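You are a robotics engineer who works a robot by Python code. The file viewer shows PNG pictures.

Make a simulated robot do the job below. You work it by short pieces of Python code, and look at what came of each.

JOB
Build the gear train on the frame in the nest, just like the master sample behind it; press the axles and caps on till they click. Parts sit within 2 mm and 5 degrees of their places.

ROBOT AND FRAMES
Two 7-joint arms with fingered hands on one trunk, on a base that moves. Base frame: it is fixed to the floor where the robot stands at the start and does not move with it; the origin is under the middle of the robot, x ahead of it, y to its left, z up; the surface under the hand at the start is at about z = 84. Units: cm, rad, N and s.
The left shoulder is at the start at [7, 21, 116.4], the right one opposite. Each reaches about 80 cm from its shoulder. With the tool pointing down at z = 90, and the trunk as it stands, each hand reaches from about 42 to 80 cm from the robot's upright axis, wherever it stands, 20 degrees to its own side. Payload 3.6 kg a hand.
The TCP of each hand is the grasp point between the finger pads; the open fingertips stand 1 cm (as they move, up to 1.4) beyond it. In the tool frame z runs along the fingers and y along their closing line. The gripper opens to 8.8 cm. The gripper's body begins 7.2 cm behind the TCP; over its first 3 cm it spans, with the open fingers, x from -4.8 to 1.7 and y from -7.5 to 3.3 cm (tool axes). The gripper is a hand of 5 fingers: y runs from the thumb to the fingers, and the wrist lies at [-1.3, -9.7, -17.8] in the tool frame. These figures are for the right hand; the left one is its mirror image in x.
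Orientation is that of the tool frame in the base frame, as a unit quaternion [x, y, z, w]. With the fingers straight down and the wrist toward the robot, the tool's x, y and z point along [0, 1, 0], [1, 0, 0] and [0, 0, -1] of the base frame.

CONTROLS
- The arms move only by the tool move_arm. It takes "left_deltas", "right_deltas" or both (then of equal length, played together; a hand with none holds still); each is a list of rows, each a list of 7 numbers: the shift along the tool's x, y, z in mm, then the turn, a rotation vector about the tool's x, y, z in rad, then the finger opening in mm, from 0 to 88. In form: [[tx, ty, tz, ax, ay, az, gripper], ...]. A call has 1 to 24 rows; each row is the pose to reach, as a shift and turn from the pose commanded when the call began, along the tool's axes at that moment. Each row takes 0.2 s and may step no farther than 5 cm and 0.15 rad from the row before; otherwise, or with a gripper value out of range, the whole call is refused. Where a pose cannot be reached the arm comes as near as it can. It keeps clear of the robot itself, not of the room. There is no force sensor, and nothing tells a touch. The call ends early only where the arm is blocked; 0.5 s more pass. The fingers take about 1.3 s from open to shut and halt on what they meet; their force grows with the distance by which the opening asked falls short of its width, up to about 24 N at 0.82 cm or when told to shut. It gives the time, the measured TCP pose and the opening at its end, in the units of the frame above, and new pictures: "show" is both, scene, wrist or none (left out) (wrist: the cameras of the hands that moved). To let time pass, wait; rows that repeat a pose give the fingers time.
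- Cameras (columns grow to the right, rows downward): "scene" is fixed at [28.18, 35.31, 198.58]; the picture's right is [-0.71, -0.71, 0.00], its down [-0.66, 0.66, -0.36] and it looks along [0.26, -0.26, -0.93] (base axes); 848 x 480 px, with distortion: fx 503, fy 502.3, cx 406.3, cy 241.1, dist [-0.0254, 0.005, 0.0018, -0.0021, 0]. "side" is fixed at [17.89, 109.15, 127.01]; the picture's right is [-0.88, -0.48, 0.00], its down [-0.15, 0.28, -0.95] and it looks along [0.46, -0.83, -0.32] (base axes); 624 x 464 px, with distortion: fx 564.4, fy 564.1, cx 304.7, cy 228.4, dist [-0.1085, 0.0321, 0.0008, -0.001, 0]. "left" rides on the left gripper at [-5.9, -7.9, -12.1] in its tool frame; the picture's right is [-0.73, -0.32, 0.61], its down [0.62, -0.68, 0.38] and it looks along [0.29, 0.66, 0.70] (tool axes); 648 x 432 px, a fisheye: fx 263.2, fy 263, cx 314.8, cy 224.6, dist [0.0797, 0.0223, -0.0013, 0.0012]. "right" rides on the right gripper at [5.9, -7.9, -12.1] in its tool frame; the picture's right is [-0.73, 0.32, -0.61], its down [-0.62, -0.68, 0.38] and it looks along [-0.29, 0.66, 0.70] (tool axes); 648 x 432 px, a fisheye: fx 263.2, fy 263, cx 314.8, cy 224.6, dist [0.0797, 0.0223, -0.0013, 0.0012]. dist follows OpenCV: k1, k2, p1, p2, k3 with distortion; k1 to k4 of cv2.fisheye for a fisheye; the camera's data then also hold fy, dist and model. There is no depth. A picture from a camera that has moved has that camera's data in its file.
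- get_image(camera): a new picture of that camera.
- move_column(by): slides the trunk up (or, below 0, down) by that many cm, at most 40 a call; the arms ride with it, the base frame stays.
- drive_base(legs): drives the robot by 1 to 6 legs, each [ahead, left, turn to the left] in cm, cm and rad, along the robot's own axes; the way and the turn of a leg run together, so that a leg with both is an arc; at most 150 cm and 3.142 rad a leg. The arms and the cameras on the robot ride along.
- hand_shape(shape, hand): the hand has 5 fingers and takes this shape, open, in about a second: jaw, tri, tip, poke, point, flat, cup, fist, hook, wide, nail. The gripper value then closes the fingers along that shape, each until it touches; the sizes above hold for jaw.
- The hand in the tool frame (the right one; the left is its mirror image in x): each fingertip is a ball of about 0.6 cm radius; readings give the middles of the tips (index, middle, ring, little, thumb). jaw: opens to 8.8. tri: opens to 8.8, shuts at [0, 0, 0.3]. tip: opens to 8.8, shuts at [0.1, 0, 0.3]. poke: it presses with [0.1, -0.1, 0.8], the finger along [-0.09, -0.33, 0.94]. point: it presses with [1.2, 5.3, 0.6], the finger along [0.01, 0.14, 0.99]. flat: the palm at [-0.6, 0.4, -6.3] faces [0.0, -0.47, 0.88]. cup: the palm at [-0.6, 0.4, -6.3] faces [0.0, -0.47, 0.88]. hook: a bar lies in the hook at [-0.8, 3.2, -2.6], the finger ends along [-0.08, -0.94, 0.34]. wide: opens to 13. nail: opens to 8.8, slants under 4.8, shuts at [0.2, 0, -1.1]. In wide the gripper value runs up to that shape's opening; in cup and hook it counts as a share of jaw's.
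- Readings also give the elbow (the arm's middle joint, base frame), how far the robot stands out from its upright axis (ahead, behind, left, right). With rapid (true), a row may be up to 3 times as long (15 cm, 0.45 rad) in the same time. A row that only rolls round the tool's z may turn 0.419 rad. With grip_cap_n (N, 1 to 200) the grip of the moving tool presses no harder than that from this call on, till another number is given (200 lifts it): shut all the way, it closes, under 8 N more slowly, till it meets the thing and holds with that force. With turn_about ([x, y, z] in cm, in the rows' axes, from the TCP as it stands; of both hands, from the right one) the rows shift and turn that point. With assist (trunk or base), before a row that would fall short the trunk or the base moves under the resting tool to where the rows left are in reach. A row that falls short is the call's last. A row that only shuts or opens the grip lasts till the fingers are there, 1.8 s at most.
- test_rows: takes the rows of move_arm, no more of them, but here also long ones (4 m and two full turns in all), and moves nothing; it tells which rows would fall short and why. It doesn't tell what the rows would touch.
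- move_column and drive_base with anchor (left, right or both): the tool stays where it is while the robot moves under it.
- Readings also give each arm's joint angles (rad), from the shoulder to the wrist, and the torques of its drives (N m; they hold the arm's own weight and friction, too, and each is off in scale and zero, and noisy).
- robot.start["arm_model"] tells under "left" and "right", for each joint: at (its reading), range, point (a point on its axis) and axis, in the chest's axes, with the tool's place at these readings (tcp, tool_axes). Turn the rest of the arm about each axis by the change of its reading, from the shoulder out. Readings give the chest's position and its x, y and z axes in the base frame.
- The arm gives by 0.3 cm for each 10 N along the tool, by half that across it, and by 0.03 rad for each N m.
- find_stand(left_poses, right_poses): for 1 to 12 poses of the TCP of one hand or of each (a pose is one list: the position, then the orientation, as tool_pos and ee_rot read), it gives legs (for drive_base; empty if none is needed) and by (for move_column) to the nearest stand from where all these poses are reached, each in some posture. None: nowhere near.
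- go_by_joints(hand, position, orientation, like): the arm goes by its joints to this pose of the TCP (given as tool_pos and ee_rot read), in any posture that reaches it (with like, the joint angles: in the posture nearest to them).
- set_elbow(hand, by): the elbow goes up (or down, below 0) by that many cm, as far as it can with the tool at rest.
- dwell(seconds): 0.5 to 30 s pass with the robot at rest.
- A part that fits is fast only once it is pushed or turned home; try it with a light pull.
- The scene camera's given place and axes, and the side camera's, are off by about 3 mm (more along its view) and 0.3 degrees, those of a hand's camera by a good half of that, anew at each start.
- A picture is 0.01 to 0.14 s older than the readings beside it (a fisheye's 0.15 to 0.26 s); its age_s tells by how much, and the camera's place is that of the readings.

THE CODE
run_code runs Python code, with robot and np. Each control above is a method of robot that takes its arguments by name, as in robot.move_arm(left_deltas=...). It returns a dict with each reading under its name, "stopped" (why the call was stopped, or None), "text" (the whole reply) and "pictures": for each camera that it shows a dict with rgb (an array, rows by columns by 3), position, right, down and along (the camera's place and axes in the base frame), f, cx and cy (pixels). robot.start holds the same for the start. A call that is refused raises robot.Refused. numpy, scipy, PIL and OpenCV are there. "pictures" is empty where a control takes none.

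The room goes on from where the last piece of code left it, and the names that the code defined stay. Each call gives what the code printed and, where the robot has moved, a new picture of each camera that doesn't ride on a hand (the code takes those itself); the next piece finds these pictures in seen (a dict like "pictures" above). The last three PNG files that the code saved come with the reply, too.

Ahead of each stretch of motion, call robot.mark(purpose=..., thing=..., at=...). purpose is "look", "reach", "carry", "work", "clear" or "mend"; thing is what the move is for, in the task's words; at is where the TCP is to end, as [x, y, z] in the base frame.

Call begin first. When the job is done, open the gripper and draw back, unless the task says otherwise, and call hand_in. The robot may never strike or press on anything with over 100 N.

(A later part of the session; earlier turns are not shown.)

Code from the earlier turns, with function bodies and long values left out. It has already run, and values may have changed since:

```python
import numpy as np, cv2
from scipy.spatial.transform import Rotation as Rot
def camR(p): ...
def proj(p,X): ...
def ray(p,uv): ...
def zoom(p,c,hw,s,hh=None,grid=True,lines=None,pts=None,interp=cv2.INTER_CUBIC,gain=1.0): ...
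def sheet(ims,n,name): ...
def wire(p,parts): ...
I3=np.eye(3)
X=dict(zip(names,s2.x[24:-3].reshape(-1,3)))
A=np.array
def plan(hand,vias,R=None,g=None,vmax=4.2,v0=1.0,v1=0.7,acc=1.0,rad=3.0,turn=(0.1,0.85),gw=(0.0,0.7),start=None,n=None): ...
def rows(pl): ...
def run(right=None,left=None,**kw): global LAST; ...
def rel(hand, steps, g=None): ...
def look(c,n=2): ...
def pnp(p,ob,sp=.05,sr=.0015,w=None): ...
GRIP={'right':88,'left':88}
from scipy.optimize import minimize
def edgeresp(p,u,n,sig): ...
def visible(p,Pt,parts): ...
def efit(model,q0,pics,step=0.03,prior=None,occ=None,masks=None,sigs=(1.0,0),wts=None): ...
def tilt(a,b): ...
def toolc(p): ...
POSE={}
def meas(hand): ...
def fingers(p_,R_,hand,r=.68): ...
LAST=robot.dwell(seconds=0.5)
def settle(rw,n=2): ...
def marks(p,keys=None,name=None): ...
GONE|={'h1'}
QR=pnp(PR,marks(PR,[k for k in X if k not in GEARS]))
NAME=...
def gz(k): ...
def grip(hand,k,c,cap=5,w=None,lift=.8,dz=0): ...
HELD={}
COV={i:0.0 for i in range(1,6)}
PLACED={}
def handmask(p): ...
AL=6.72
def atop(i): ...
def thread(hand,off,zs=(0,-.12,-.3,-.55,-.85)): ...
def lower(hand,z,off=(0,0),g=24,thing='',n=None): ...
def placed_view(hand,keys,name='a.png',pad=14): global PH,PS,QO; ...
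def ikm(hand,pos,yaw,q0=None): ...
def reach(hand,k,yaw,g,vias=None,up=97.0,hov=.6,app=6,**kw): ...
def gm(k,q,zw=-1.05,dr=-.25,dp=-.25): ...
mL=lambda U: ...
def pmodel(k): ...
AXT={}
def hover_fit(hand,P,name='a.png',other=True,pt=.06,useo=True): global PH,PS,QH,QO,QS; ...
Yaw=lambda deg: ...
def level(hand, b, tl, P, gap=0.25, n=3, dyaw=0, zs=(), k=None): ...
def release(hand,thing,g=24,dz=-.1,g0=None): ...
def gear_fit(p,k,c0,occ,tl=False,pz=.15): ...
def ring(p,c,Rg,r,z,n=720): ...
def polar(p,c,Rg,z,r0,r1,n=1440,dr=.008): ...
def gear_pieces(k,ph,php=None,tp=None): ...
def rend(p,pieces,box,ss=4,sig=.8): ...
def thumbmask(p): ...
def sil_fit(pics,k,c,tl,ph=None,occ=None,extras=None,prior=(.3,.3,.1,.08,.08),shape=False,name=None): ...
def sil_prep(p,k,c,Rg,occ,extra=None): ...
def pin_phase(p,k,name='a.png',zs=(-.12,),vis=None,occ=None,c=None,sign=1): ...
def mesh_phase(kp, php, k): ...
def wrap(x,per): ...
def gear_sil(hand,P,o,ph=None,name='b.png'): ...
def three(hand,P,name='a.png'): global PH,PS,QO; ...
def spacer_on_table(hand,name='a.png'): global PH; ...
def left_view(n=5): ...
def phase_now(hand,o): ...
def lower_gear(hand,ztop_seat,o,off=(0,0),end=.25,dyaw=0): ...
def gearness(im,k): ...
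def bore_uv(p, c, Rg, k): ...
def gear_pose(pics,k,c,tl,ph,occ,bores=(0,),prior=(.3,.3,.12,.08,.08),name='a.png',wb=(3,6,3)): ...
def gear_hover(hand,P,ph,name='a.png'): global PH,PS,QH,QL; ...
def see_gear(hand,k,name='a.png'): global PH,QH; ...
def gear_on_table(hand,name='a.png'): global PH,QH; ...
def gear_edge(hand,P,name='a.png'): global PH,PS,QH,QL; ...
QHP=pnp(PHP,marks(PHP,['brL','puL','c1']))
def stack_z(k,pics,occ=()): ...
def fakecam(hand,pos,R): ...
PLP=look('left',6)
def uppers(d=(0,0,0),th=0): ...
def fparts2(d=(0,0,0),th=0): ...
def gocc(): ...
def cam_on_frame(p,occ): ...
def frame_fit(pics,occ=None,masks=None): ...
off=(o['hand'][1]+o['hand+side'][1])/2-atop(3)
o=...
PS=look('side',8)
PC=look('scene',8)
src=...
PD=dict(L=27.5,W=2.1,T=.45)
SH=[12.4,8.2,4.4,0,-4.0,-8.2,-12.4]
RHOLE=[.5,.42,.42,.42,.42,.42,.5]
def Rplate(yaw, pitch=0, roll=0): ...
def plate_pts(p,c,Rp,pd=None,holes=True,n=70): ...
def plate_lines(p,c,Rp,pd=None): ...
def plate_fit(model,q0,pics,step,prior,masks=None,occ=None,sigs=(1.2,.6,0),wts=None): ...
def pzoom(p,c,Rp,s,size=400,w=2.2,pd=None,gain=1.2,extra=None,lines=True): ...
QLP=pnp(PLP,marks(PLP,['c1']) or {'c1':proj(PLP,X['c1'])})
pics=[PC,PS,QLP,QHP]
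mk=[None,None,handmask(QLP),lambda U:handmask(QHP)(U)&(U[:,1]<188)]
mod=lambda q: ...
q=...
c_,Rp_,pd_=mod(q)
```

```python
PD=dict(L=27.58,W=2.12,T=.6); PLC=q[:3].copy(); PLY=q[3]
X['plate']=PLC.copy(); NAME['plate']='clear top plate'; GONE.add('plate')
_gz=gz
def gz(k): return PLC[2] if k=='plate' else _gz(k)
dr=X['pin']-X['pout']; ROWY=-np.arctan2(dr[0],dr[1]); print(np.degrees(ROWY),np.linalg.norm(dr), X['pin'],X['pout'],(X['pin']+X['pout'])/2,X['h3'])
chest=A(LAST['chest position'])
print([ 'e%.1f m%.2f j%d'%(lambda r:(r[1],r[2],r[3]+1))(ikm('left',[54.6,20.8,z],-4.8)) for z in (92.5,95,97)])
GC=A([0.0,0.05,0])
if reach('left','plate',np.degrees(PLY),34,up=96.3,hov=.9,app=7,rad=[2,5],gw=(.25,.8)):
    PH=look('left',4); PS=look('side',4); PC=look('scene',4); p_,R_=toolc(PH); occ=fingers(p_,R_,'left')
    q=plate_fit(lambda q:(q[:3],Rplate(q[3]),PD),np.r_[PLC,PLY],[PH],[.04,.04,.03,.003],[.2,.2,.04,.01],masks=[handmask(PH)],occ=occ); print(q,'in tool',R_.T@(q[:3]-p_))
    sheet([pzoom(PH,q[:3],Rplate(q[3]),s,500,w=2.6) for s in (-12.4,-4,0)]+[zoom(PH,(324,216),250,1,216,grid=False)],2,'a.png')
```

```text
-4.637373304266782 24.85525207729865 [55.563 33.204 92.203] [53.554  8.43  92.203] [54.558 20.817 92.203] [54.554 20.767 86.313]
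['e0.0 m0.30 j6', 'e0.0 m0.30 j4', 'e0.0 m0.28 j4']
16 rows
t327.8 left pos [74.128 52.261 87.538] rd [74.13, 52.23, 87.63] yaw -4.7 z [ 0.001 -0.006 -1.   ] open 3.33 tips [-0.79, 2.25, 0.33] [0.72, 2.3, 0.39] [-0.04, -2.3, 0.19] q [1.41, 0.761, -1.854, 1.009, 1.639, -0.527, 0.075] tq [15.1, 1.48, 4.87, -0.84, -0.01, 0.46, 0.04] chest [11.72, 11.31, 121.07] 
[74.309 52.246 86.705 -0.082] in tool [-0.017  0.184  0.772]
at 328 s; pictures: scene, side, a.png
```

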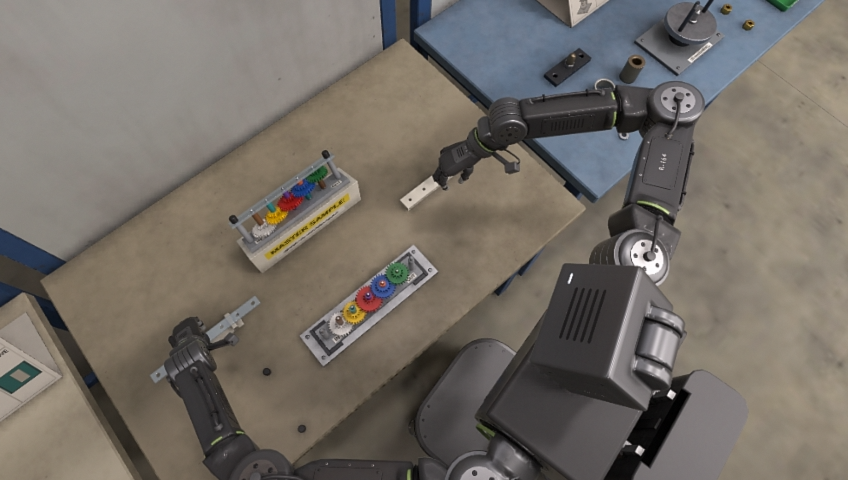

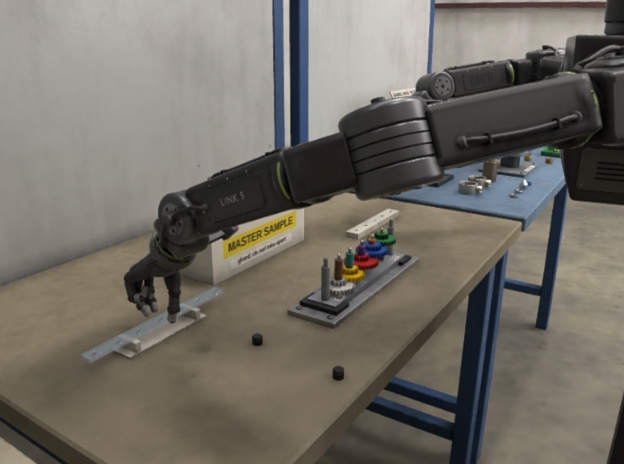

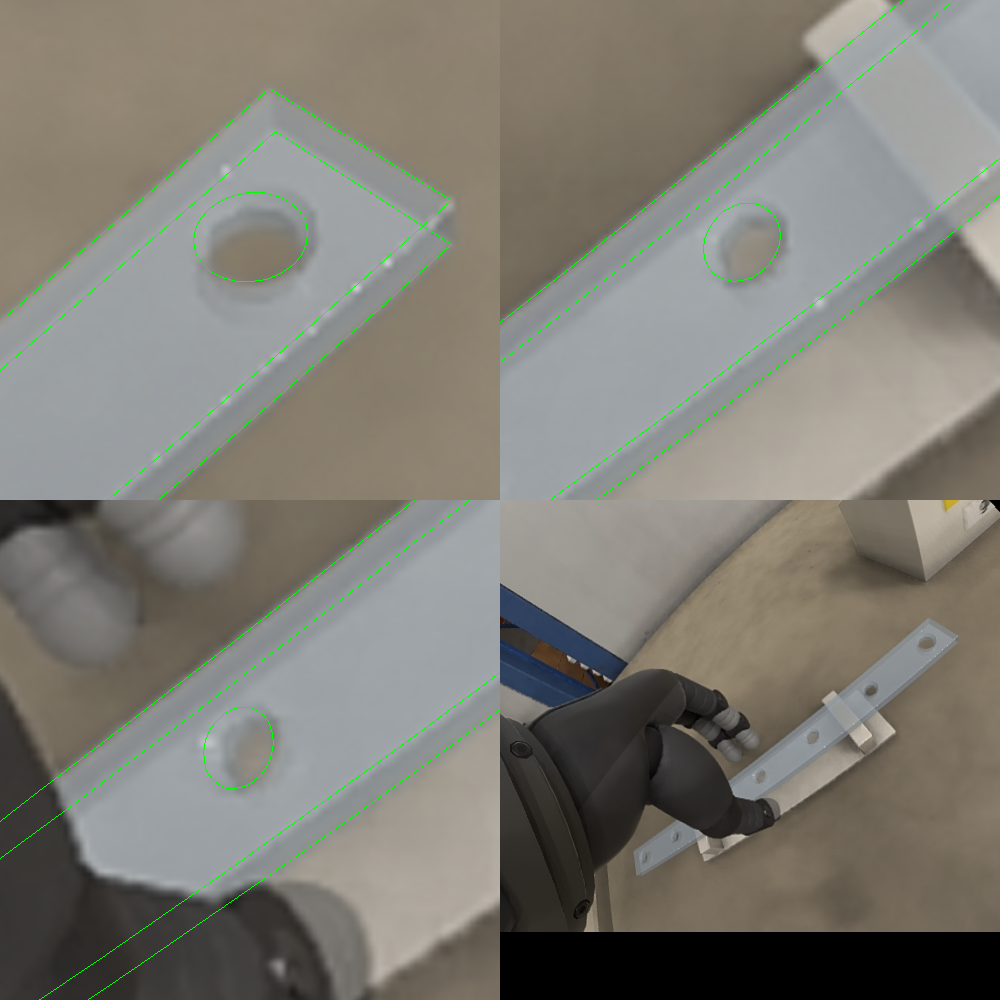

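```python
POSE['left']=(p_,R_); cpl=q[:3].copy(); PLC[2]=86.73
GC=A([0.0,0.06,0])
grip('left','plate',cpl,cap=5,w=27)
def platemask(p):
    hm=handmask(p)
    if p['cam']!='left': return hm
    return lambda U:hm(U)|((U[:,0]>207)&(U[:,0]<255)&(U[:,1]>340))
def plate_hand(c0,yaw0,pr0=(0,0),prior=(.2,.2,.05,.01,.01,.03),name='a.png',extra=(),p=None,occ2=()):
    global PH
    PH=p or look('left',4); p_,R_=toolc(PH); occ=fingers(p_,R_,'left')+list(occ2)
    mod=lambda q:(q[:3],Rplate(*q[3:6]),PD); pics=[PH]+list(extra)
    q=plate_fit(mod,np.r_[c0,yaw0,pr0],pics,[.04,.04,.03,.003,.003,.02],prior,masks=[platemask(x) for x in pics],occ=occ); c,Rp,_=mod(q)
    print(q,'in tool',R_.T@(c-p_),'axis in tool',R_.T@Rp[:,1],'normal',R_.T@Rp[:,2])
    if name: sheet([pzoom(x,c,Rp,s,420,w=2.4) for x in pics for s in (-12.4,-4,0,12.4)],4,name)
    return q
q=plate_hand(cpl,q[3])
```

```text
t329.9 left pos [74.326 52.222 86.802] rd [74.4, 52.25, 86.83] yaw -4.7 z [ 0.002 -0.006 -1.   ] open 1.95 tips [-0.69, 1.58, 0.3] [0.72, 1.42, 0.33] [-0.02, -1.62, 0.17] q [1.386, 0.742, -1.84, 0.976, 1.655, -0.518, 0.049] tq [15.12, 1.35, 5.07, -1.19, 0.05, 0.55, 0.0] chest [11.72, 11.32, 121.06] 
held at ('plate', array([ 0.023, -0.019,  0.097]))
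[74.337 52.33  86.77  -0.066  0.001  0.003] in tool [0.131 0.051 0.013] axis in tool [ 1.    -0.016 -0.006] normal [-0.006  0.006 -1.   ]
at 330 s; pictures: scene, side, a.png
```

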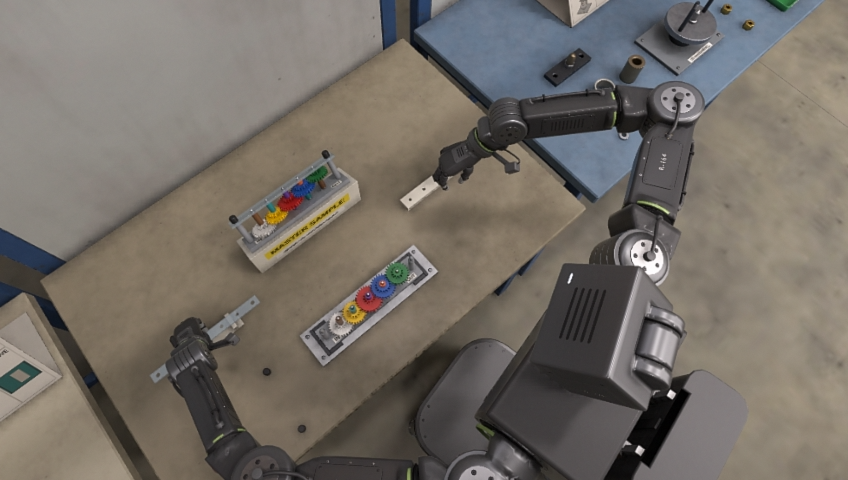

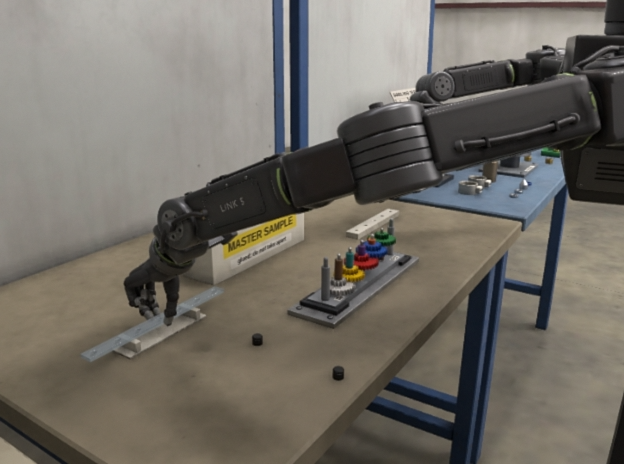

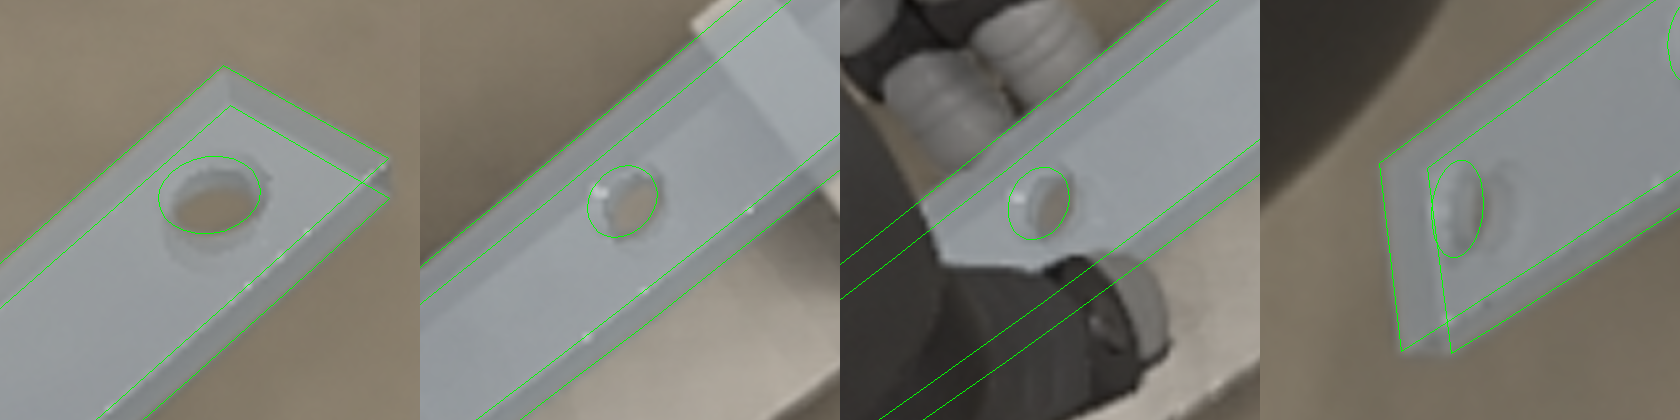

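```python
p_,R_=toolc(PH); PT=R_.T@(q[:3]-p_); PR_=R_.T@Rplate(*q[3:6]); HELD['left']=('plate',PT)
PM=(X['pin']+X['pout'])/2
robot.mark(purpose='carry',thing='clear top plate onto the posts and axles',at=[float(PM[0]),float(PM[1]),92.9])
run(left=rel('left',[[0,0,.25],[0,0,.8],[-.05,0,1.6],[-.1,-.05,2.3],[-.1,-.05,2.5]]))
def plate_now():
    p_,R_=meas('left'); Rp=R_@PR_; e=Rot.from_matrix(Rp).as_euler('ZXY'); return p_+R_@PT,e[0],e[1:]
c0,y0,pr0=plate_now(); PS=look('side',4)
q=plate_hand(c0,y0,pr0,prior=(.2,.2,.1,.02,.03,.08))
```

```text
t331.4 left pos [74.103 52.217 89.134] rd [74.15, 52.15, 89.06] yaw -4.7 z [ 0.001 -0.005 -1.   ] open 1.95 tips [-0.69, 1.58, 0.3] [0.72, 1.42, 0.33] [-0.02, -1.62, 0.17] q [1.471, 0.78, -1.895, 1.056, 1.644, -0.545, 0.106] tq [14.93, 0.27, 5.5, -1.38, 0.07, 0.49, -0.03] chest [11.72, 11.37, 120.69] 
[74.116 52.392 89.181 -0.081  0.009  0.007] in tool [0.134 0.033 0.002] axis in tool [ 1.    -0.001 -0.014] normal [-0.014  0.009 -1.   ]
at 331 s; pictures: scene, side, a.png
```

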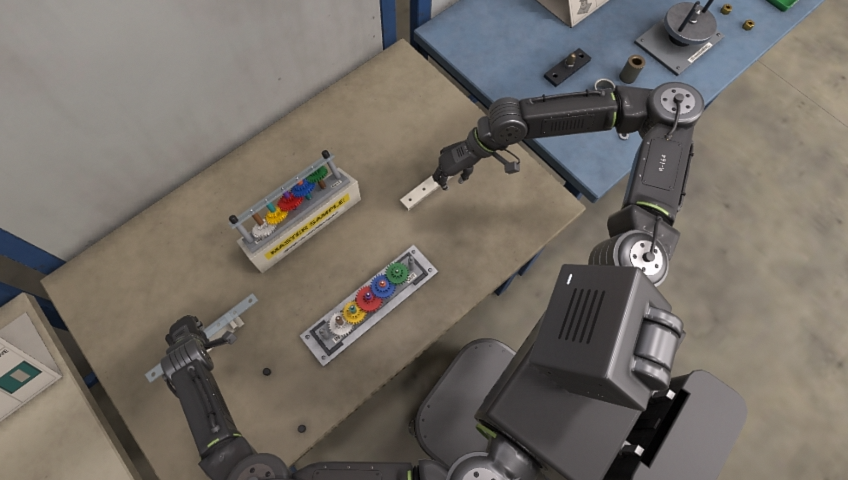

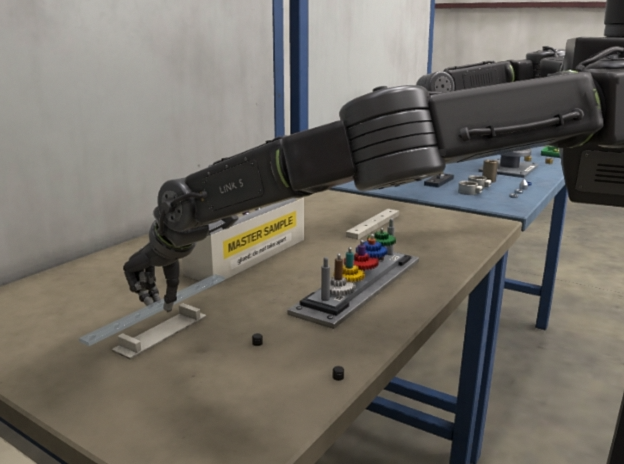

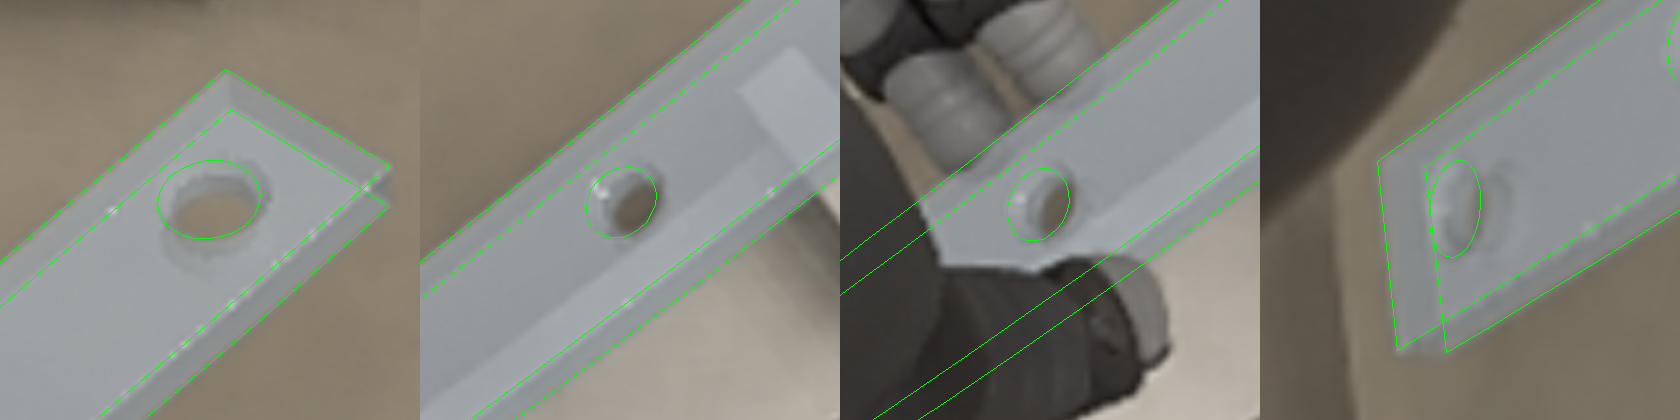

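```python
p_,R_=toolc(PH); PT=R_.T@(q[:3]-p_); PR_=R_.T@Rplate(*q[3:6]); HELD['left']=('plate',PT)
Rt=Rplate(ROWY)@PR_.T; tgt=A([PM[0],PM[1],95.3])-Rt@PT; p0=meas('left')[0]
pl=plan('left',[[p0[0]-3,p0[1]-3,95.5],[62,33,96.9],[tgt[0],tgt[1],96.9],tgt],Rt,None,vmax=3.4,v0=.6,v1=.35,acc=.55,rad=[5,6,1.6],turn=(.1,.8))
rw=settle(rows(pl),2); print(len(rw)); t_=robot.test_rows(left_deltas=rw)['text']; print(t_[:80])
if t_.startswith('every') and len(rw)<=24:
    run(left=rw)
    PH=look('left',4); PS=look('side',4); PC=look('scene',4); PR=look('right',4)
    sheet([zoom(PH,(340,216),216,2,216,grid=False),zoom(PR,(235,90),90,4.8,90,grid=False)],2,'a.png')
```

```text
19
every row is in reach
left fingertips at the last pose, as now bent (base frame)
t335.8 left pos [54.506 20.581 95.438] rd [54.44, 20.57, 95.46] yaw -4.6 z [ 0.003 -0.014 -1.   ] open 1.95 tips [-0.69, 1.58, 0.3] [0.72, 1.42, 0.33] [-0.02, -1.62, 0.17] q [1.695, 0.564, -1.977, 2.238, 0.749, -1.241, 1.712] tq [11.43, 0.29, 5.47, 0.2, -0.49, 0.03, 0.03] chest [11.7, 11.21, 120.88]
at 336 s; pictures: scene, side, a.png
```

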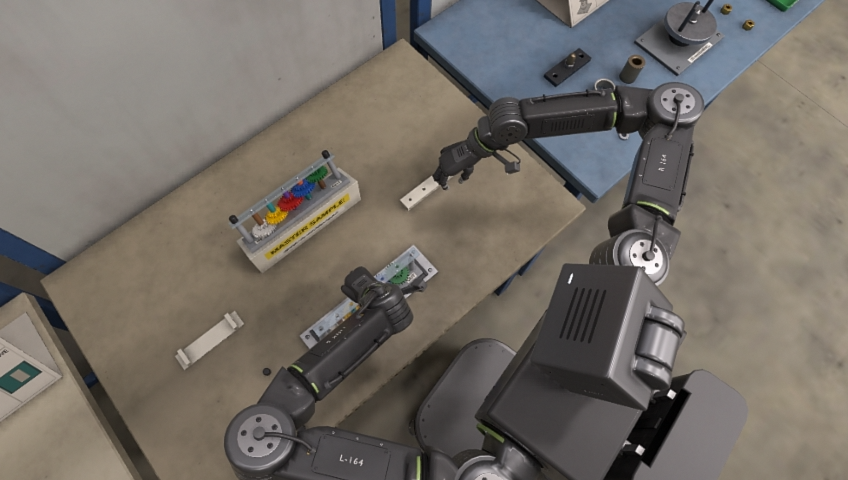

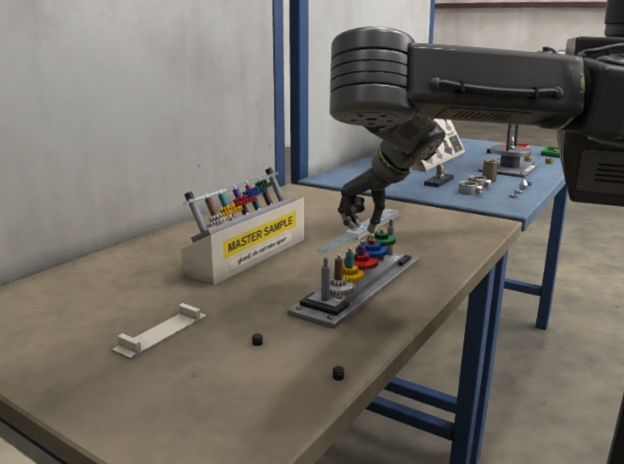

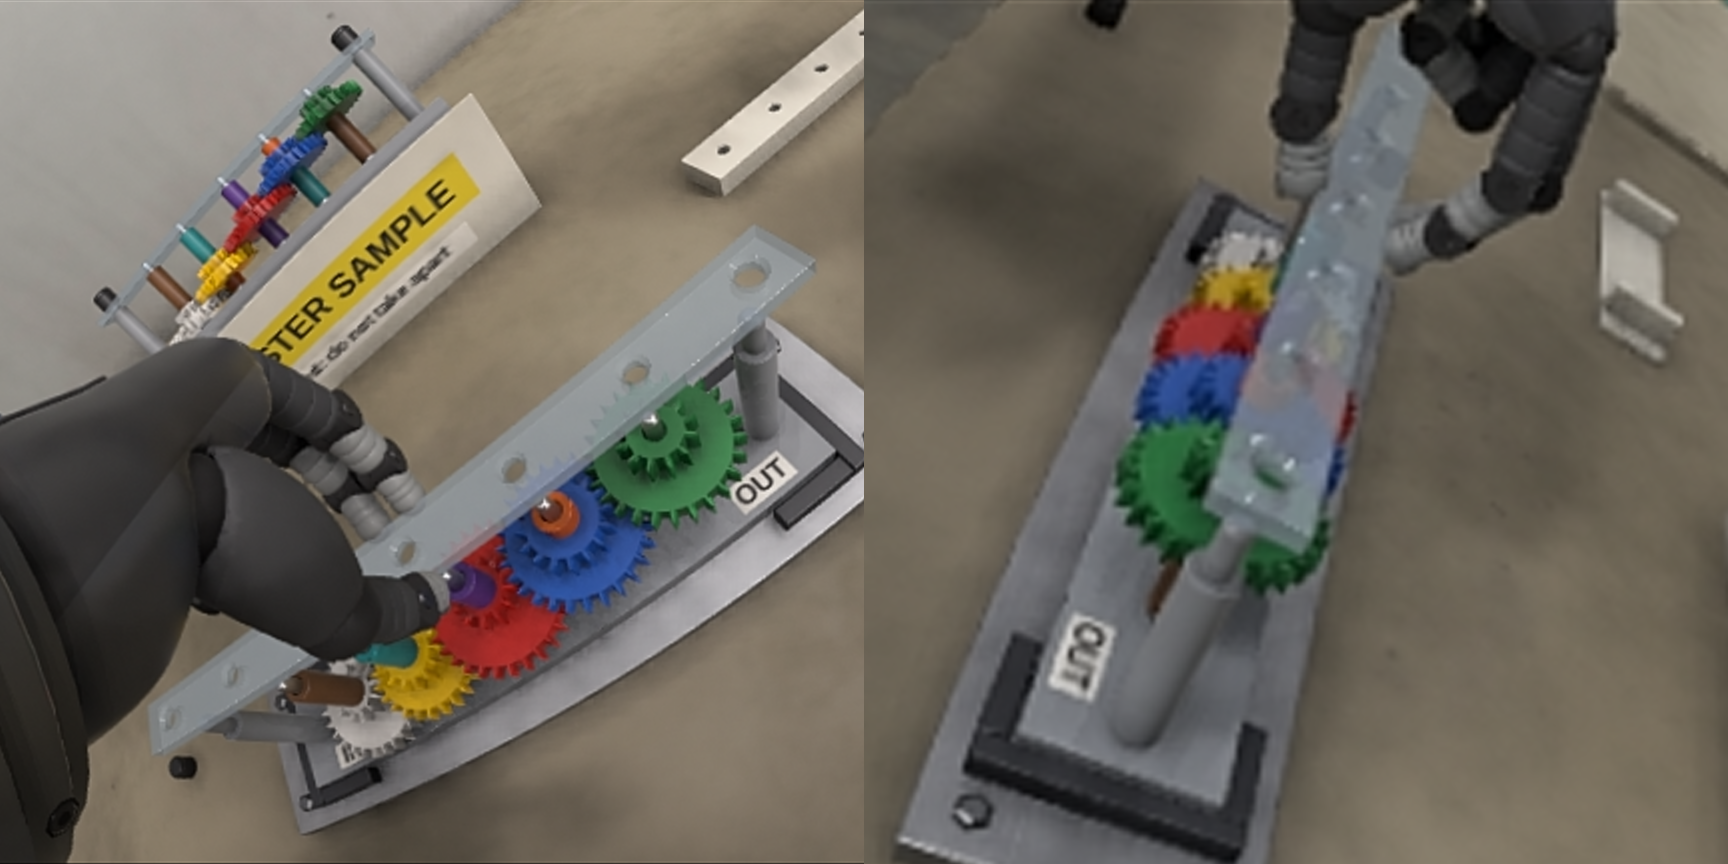

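```python
def under_plate(p,U,c,Rp,m=.12):
    d=ray(p,U)@Rp; o=(p['position']-c)@Rp; hit=np.zeros(len(U),bool)
    for z in(0,-PD['T']/2,-PD['T']):
        t=(z-o[2])/d[:,2]; P=o+d*t[:,None]; hit|=(np.abs(P[:,0])<PD['W']/2+m)&(np.abs(P[:,1])<PD['L']/2+m)
    return hit
def cam6(p,occ,pl=None,pt=.12,pr=.003,pz=.07):
    pm=platemask(p)
    if p['cam']=='left': pm0=handmask(p); pm=lambda U:pm0(U)|((U[:,0]>207)&(U[:,1]>352))
    mk=lambda U:(pm(U) if pm else np.ones(len(U),bool))&(~under_plate(p,U,*pl) if pl else True)
    o=p['position']
    def model(q):
        Rq=Rot.from_rotvec(q[3:]).as_matrix(); return [(PM+Rq@(P-PM)+q[:3],Rq@R,cy) for P,R,cy in fparts2()]
    q=efit(model,np.zeros(6),[p],step=[.04]*3+[.002]*3,prior=[pt,pt,pz,pr,pr,pr],occ=occ+gocc(),masks=[mk],sigs=(1.0,.5,0))
    Rq=Rot.from_rotvec(q[3:]).as_matrix(); r=dict(p); r['position']=PM+Rq.T@(o-q[:3]-PM); r['right'],r['down'],r['along']=camR(p)@Rq
    print(' cam6',p['cam'],q*[1,1,1,100,100,100]); return r
STUD=1.6
def stud_lines(p):
    L=wire(p,[(X[k],I3,[(.4,0,1.2,0),('s',.4,1.2),(.7,-.01,0,0)]) for k in('pin','pout')]+[(X[f'h{i}'],I3,[(.3,5.7,AL,0)]) for i in range(1,6)])
    return [(l,(255,80,255)) for l in L]
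def plate_hover(name='a.png',prior=(.2,.2,.1,.015,.015,.06)):
    global PH,PS,PR,PC,QH,QS,QR,PT,PR_
    PH=look('left',4); PS=look('side',4); PR=look('right',4); p_,R_=toolc(PH); POSE['left']=(p_,R_); occ=fingers(p_,R_,'left'); c0,y0,pr0=plate_now(); pl=(c0,Rplate(y0,*pr0))
    QH=cam6(PH,occ,pl); p_,R_=toolc(QH); POSE['left']=(p_,R_); occ=fingers(p_,R_,'left'); c0,y0,pr0=plate_now(); pl=(c0,Rplate(y0,*pr0))
    QS=cam6(PS,occ,pl,pt=.06,pr=.002,pz=.03); QR=cam6(PR,occ,pl,pt=.15)
    for pics in ([QH],[QH,QS,QR]):
        mod=lambda q:(q[:3],Rplate(*q[3:6]),PD)
        q=plate_fit(mod,np.r_[c0,y0,pr0],pics,[.04,.04,.03,.003,.003,.02],prior,masks=[platemask(x) for x in pics],occ=occ); c,Rp,_=mod(q)
        e=[c+Rp@A([0,s,-PD['T']])-X[k] for s,k in((12.42,'pin'),(-12.42,'pout'))]
        print(len(pics),q,'yaw err %.4f'%(q[3]-ROWY),'IN',e[0],'OUT',e[1],'in tool',R_.T@(c-p_))
    PT=R_.T@(c-p_); PR_=R_.T@Rp
    if name: sheet([pzoom(x,c,Rp,s,400,w=2.6,extra=stud_lines(x)) for x in (QH,QS,QR) for s in (-12.4,-4,8.2,12.4)],4,name)
    return q
q=plate_hover()
```

```text
cam6 left [ 0.028  0.054 -0.157 -0.514  0.252  0.127]
 cam6 side [-0.02   0.021 -0.042  0.062 -0.02   0.255]
 cam6 right [-0.099  0.117  0.006 -0.233 -0.036 -0.568]
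1 [54.566 20.561 95.53  -0.076  0.01  -0.005] yaw err 0.0048 IN [-0.049 -0.254  2.849] OUT [ 0.072 -0.247  2.605] in tool [0.049 0.05  0.048]
3 [54.507 20.606 95.604 -0.076  0.009 -0.001] yaw err 0.0051 IN [-0.114 -0.209  2.914] OUT [ 0.014 -0.202  2.688] in tool [ 0.089 -0.012 -0.026]
at 336 s; pictures: a.png
```

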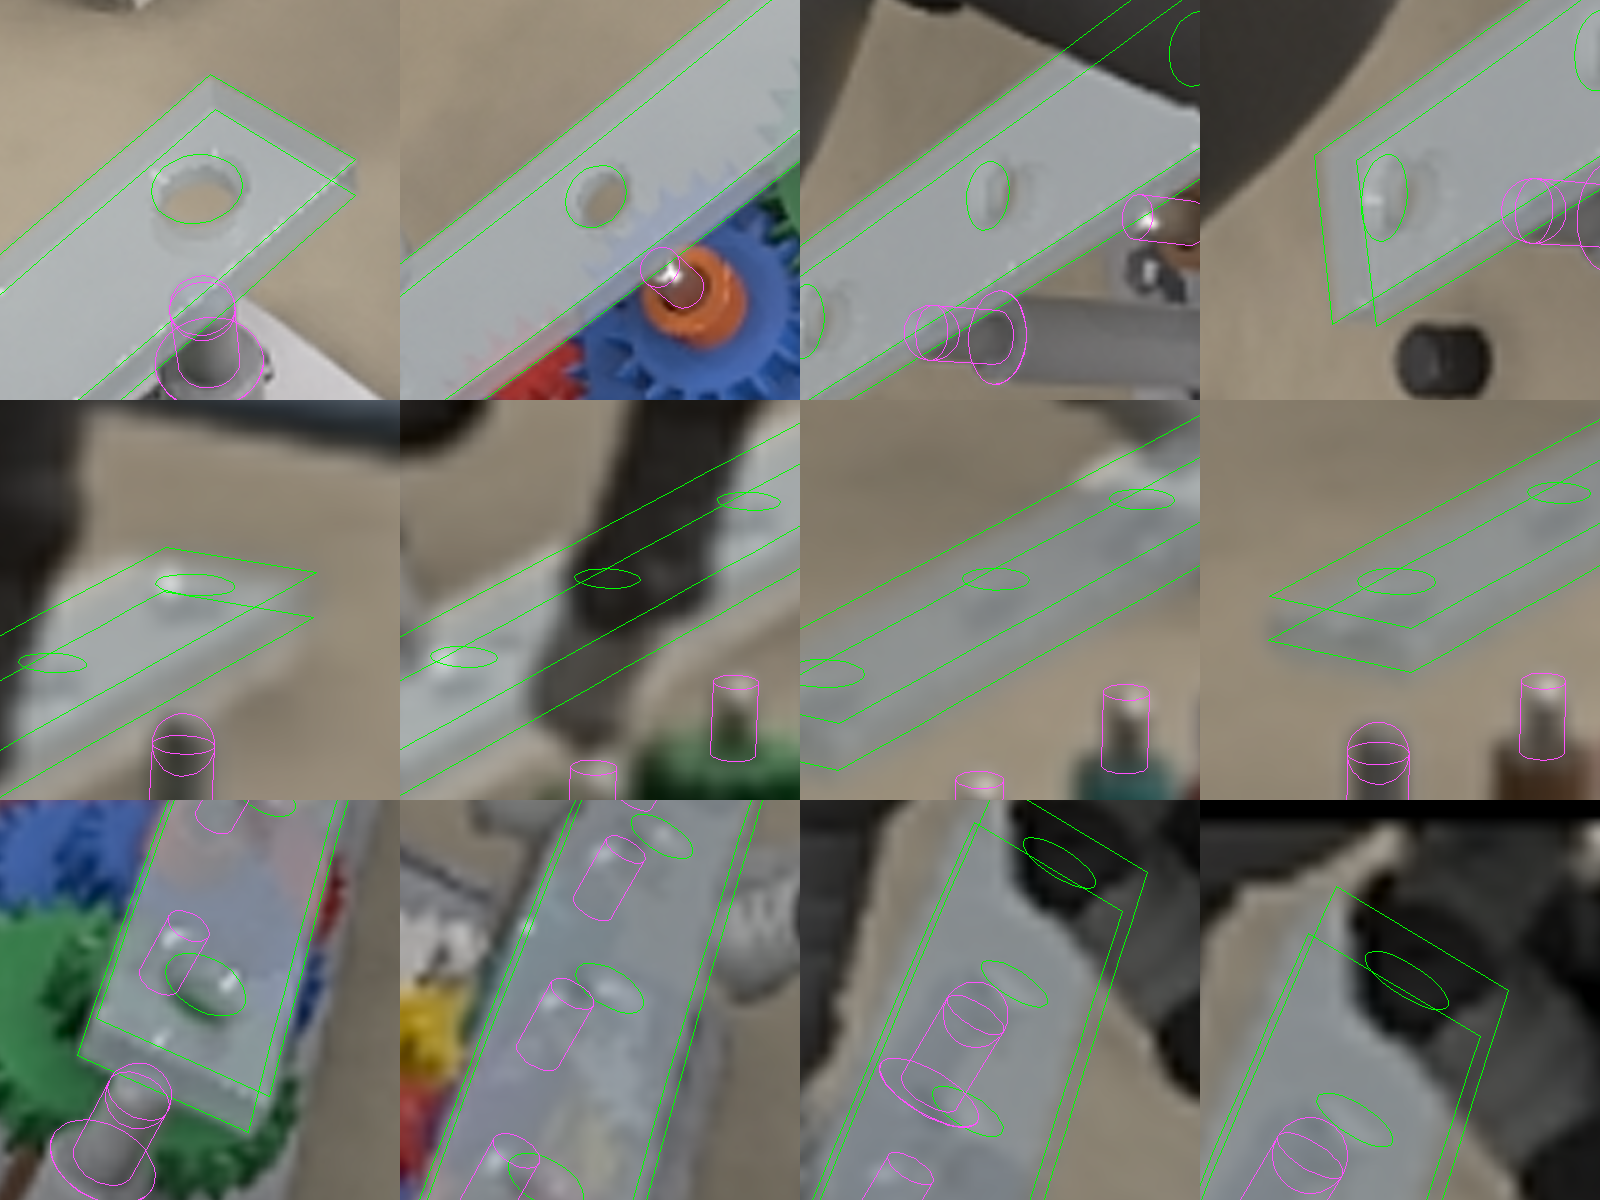

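```python
import inspect
q=plate_hover('a.png'); print(q, meas('left')[0], GRIP)
print(X['pin'],X['pout'],PM,ROWY)
for i in range(1,6): print(i,X['h%d'%i])
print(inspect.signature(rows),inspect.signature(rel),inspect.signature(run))
```

```text
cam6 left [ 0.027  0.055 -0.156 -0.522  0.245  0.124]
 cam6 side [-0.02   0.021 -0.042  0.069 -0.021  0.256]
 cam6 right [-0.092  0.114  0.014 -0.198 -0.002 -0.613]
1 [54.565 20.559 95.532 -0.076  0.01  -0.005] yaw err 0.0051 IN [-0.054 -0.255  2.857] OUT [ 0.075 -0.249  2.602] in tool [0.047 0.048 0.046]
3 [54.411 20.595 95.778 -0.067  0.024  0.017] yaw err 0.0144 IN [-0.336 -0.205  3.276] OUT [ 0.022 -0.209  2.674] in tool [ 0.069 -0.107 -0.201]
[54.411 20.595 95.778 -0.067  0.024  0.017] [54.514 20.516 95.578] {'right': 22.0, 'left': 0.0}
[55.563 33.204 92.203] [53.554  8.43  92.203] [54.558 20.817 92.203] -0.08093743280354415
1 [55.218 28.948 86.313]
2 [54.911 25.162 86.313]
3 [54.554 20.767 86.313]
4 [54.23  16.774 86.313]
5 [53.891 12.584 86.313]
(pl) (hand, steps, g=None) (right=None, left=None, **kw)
at 336 s; pictures: a.png
```

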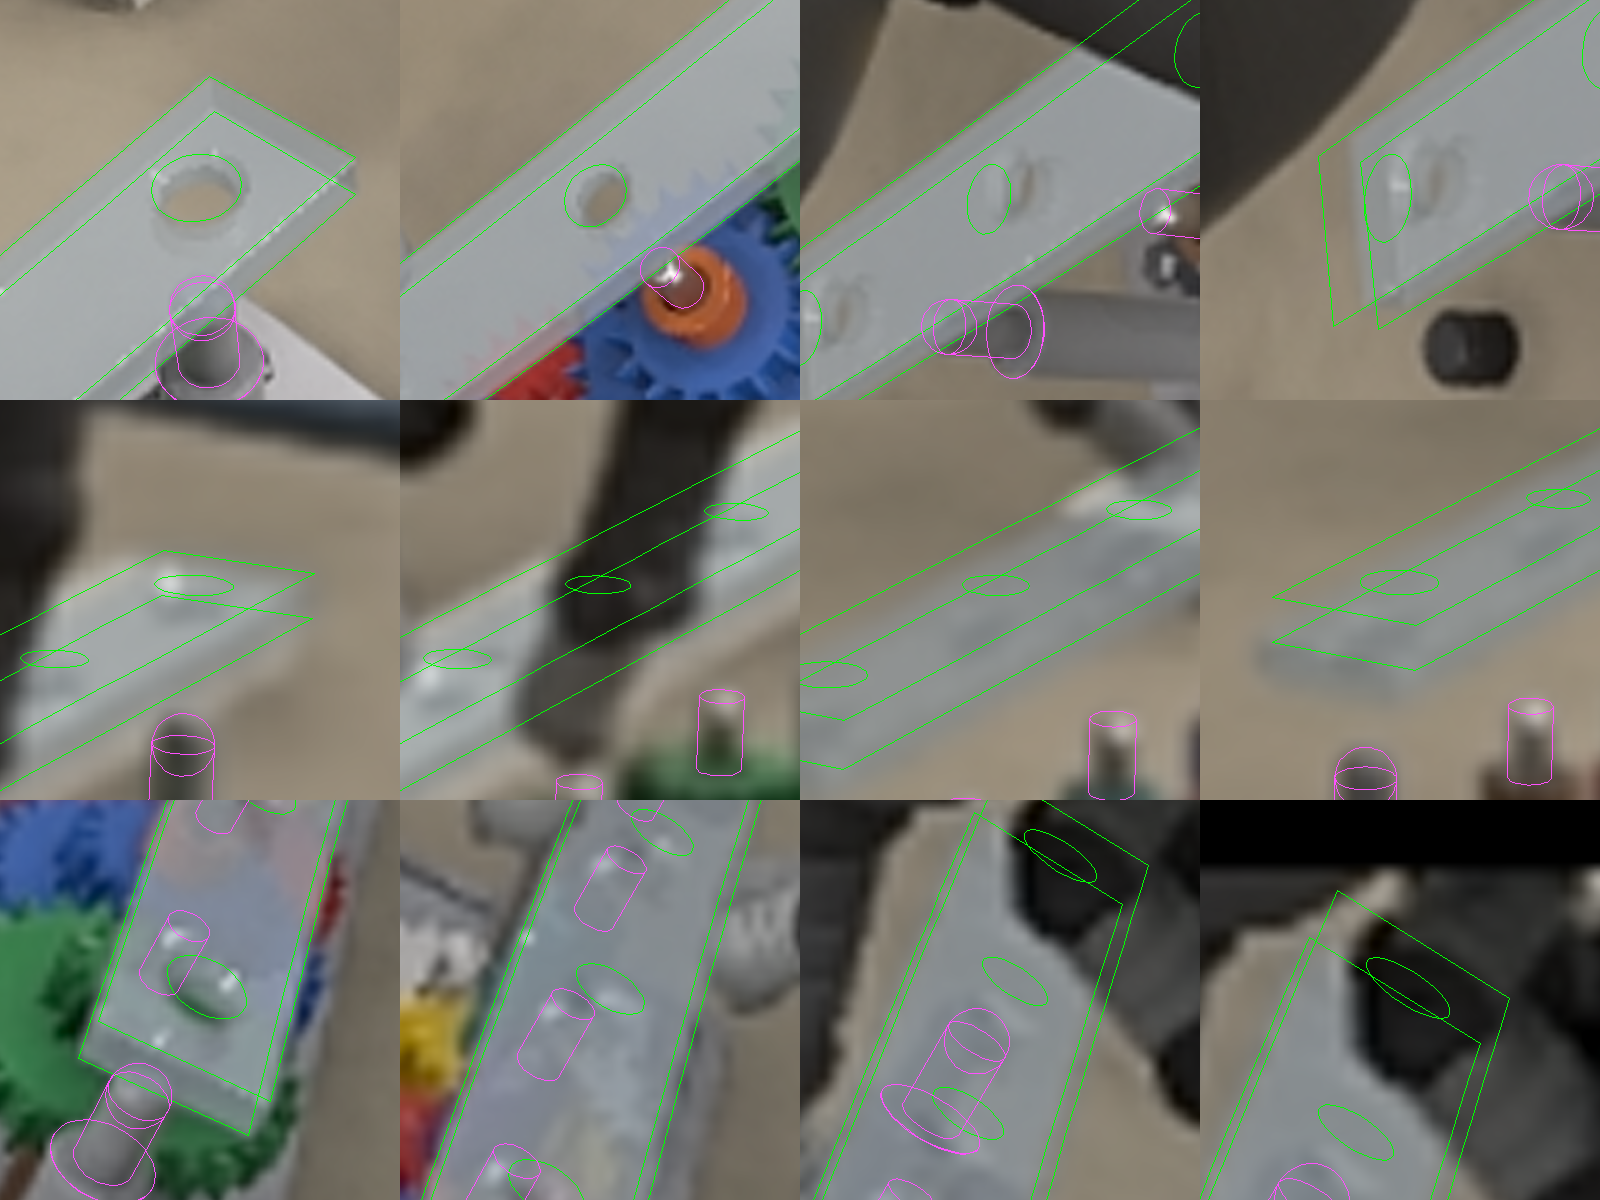

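```python
PT=A([0.089,-0.012,-0.026]); PR_=Rot.from_matrix(A([[ 0.005,1.,-0.017],[1.,-0.005,0.006],[0.005,-0.017,-1.]])).as_matrix()
def plate_hover(name='a.png',prior=(.2,.2,.1,.015,.015,.06),keep=True):
    global PH,PS,PR,PC,QH,QS,QR,PT,PR_,PQ
    PH=look('left',4); PS=look('side',4); PR=look('right',4); p_,R_=toolc(PH); POSE['left']=(p_,R_); occ=fingers(p_,R_,'left'); c0,y0,pr0=plate_now(); pl=(c0,Rplate(y0,*pr0))
    QH=cam6(PH,occ,pl); p_,R_=toolc(QH); POSE['left']=(p_,R_); occ=fingers(p_,R_,'left'); c0,y0,pr0=plate_now(); pl=(c0,Rplate(y0,*pr0))
    QS=cam6(PS,occ,pl,pt=.06,pr=.002,pz=.03); QR=cam6(PR,occ,pl,pt=.15)
    q=np.r_[c0,y0,pr0]; PQ=[]; print('pred',q)
    for pics in ([QH],[QH,QS,QR]):
        mod=lambda q:(q[:3],Rplate(*q[3:6]),PD)
        q=plate_fit(mod,q,pics,[.03,.03,.02,.002,.002,.01],prior,masks=[platemask(x) for x in pics],occ=occ); c,Rp,_=mod(q)
        e=[c+Rp@A([0,s,-PD['T']])-X[k] for s,k in((12.42,'pin'),(-12.42,'pout'))]
        print(len(pics),q,'yaw err %.4f'%(q[3]-ROWY),'IN',e[0],'OUT',e[1],'in tool',R_.T@(c-p_)); PQ.append(q)
    if keep: PT=R_.T@(c-p_); PR_=R_.T@Rp
    if name: sheet([pzoom(x,c,Rp,s,400,w=2.6,extra=stud_lines(x)) for x in (QH,QS,QR) for s in (-12.4,-4,8.2,12.4)],4,name)
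    return q
q=plate_hover('a.png',keep=False)
```

```text
cam6 left [ 0.027  0.055 -0.157 -0.527  0.267  0.118]
 cam6 side [-0.019  0.022 -0.04   0.044 -0.017  0.256]
 cam6 right [-0.092  0.118  0.01  -0.198 -0.022 -0.608]
pred [54.507 20.605 95.604 -0.076  0.009 -0.001]
1 [54.565 20.558 95.532 -0.076  0.01  -0.006] yaw err 0.0052 IN [-0.054 -0.256  2.856] OUT [ 0.075 -0.25   2.601] in tool [0.047 0.049 0.047]
3 [54.499 20.607 95.614 -0.075  0.01  -0.003] yaw err 0.0057 IN [-0.128 -0.207  2.936] OUT [ 0.014 -0.202  2.687] in tool [ 0.09  -0.02  -0.036]
at 336 s; pictures: a.png
```

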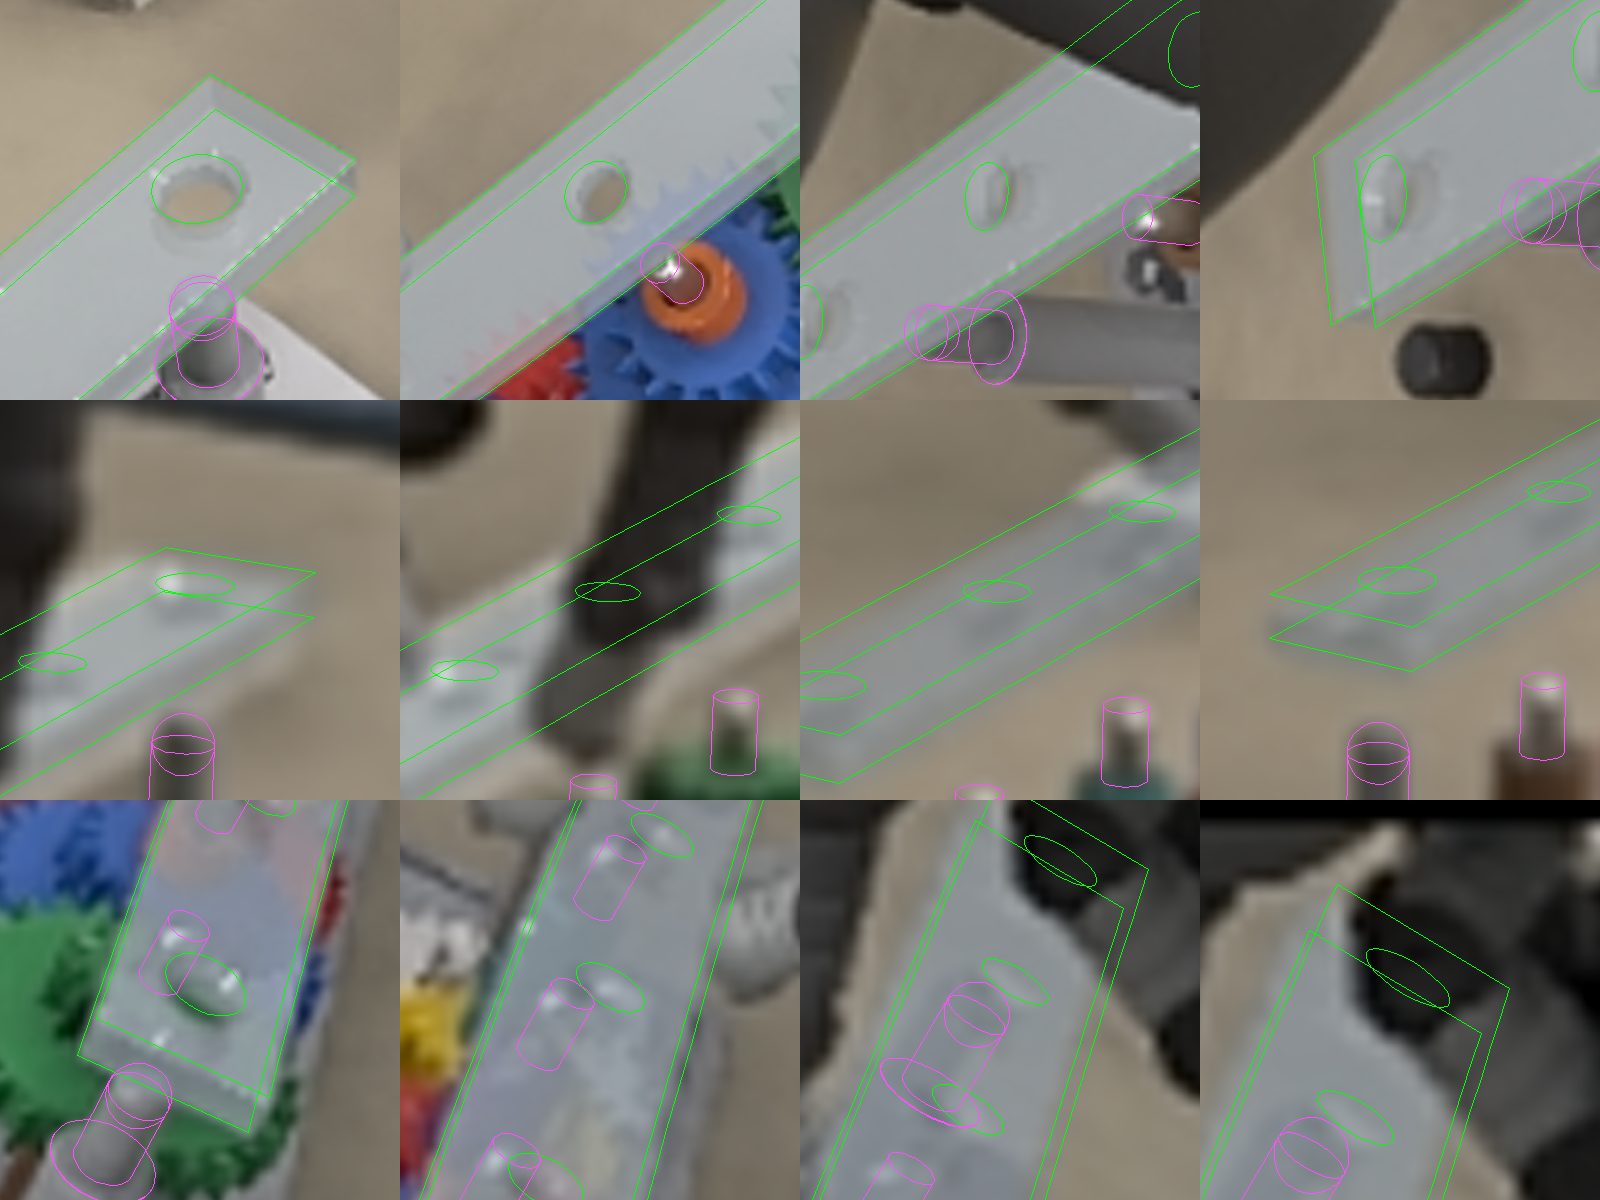

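```python
def plate_to(q,ctar,n=3,zs=(),st=2,roll=True):
    p_,R_=meas('left'); Rp=Rplate(*q[3:6]); Rc=Rplate(ROWY,0,0 if roll else q[5])@Rp.T; rv=Rot.from_matrix(Rc).as_rotvec(); c=A(q[:3]); out=[]
    for f in np.arange(1,n+1)/n:
        Rf=Rot.from_rotvec(rv*f).as_matrix(); out.append((c+(A(ctar)-c)*f+Rf@(p_-c),Rf@R_,GRIP['left']))
    e=out[-1]; out+=[(e[0]+[0,0,z],e[1],e[2]) for z in zs]
    return run(left=settle(rows(((p_,R_),out)),st))
q=.35*PQ[0]+.65*PQ[1]; print(q)
robot.mark(purpose='carry',thing='top plate',at=[54.55,20.75,92.8])
r=plate_to(q,[PM[0]-.02,PM[1]-.02,q[2]-.9])
print(LAST['text'] if isinstance(LAST,dict) and 'text' in LAST else '')
q=plate_hover('a.png',keep=False)
```

```text
[54.522 20.589 95.585 -0.075  0.01  -0.004]
t336.9 left pos [54.605 20.865 94.459] rd [54.64, 20.86, 94.44] yaw -5.1 z [ 0.001 -0.026 -1.   ] open 1.95 tips [-0.69, 1.58, 0.3] [0.72, 1.42, 0.33] [-0.02, -1.62, 0.17] q [1.672, 0.578, -1.988, 2.229, 0.716, -1.215, 1.709] tq [11.64, 0.07, 5.72, 0.07, -0.45, -0.02, 0.02] chest [11.7, 11.2, 120.88] 
clock: 336.9
left_tool_pos: [54.64, 20.86, 94.44]
left_ee_rot: [0.737, 0.675, -0.007, 0.01]
left_opening: 1.95
left_shape: tri
left_fingertips: [[-0.69, 1.58, 0.3], [0.72, 1.42, 0.33], [2.18, -0.51, -5.35], [3.1, -0.48, -5.92], [-0.02, -1.62, 0.17]]
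left_joint angles: [1.672, 0.578, -1.988, 2.229, 0.716, -1.215, 1.709]
left_joint torques: [11.64, 0.07, 5.72, 0.07, -0.45, -0.02, 0.02]
left_elbow: [41.32, 50.81, 122.1]
right_tool_pos: [57.88, -9.21, 99.41]
right_ee_rot: [0.262, 0.965, 0.002, -0.002]
right_opening: 1.86
right_shape: tri
right_fingertips: [[0.68, 1.68, 0.46], [-0.75, 1.72, 0.27], [-2.13, -0.52, -4.67], [-2.97, -0.74, -5.19], [-0.01, -1.79, 0.25]]
right_joint angles: [1.765, 1.403, -1.902, 2.114, 1.705, -0.806, -0.293]
right_joint torques: [7.94, -1.18, 5.69, -0.47, 0.28, 0.51, 0.47]
right_elbow: [32.12, -37.48, 121.57]
left joints allow a turn about the tool's z of: [0.873, -2.094]
trunk travel left (down, up): [-74.4, 19.6]
robot x, y, heading: [11.25, 11.14, 0.117]
stands out: [49.1, 26.7, 42.5, 57.7]
chest position: [11.7, 11.2, 120.88]
chest axes: [[0.9929, 0.1191, -0.0025], [-0.1191, 0.9929, 0.0009], [0.0026, -0.0006, 1.0]]
 cam6 left [ 0.021  0.055 -0.171 -0.501  0.202 -0.021]
 cam6 side [-0.025  0.02  -0.042  0.129 -0.016  0.21 ]
 cam6 right [-0.134  0.096  0.014 -0.157  0.103 -0.177]
pred [54.551 20.892 94.667 -0.085 -0.003  0.001]
1 [54.602 20.886 94.609 -0.086 -0.003 -0.005] yaw err -0.0050 IN [0.107 0.054 1.769] OUT [-0.016  0.08   1.843] in tool [0.089 0.039 0.033]
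3 [54.577 20.872 94.636 -0.085 -0.002  0.025] yaw err -0.0041 IN [0.054 0.044 1.814] OUT [-0.046  0.067  1.853] in tool [0.072 0.016 0.006]
at 337 s; pictures: scene, side, a.png
```

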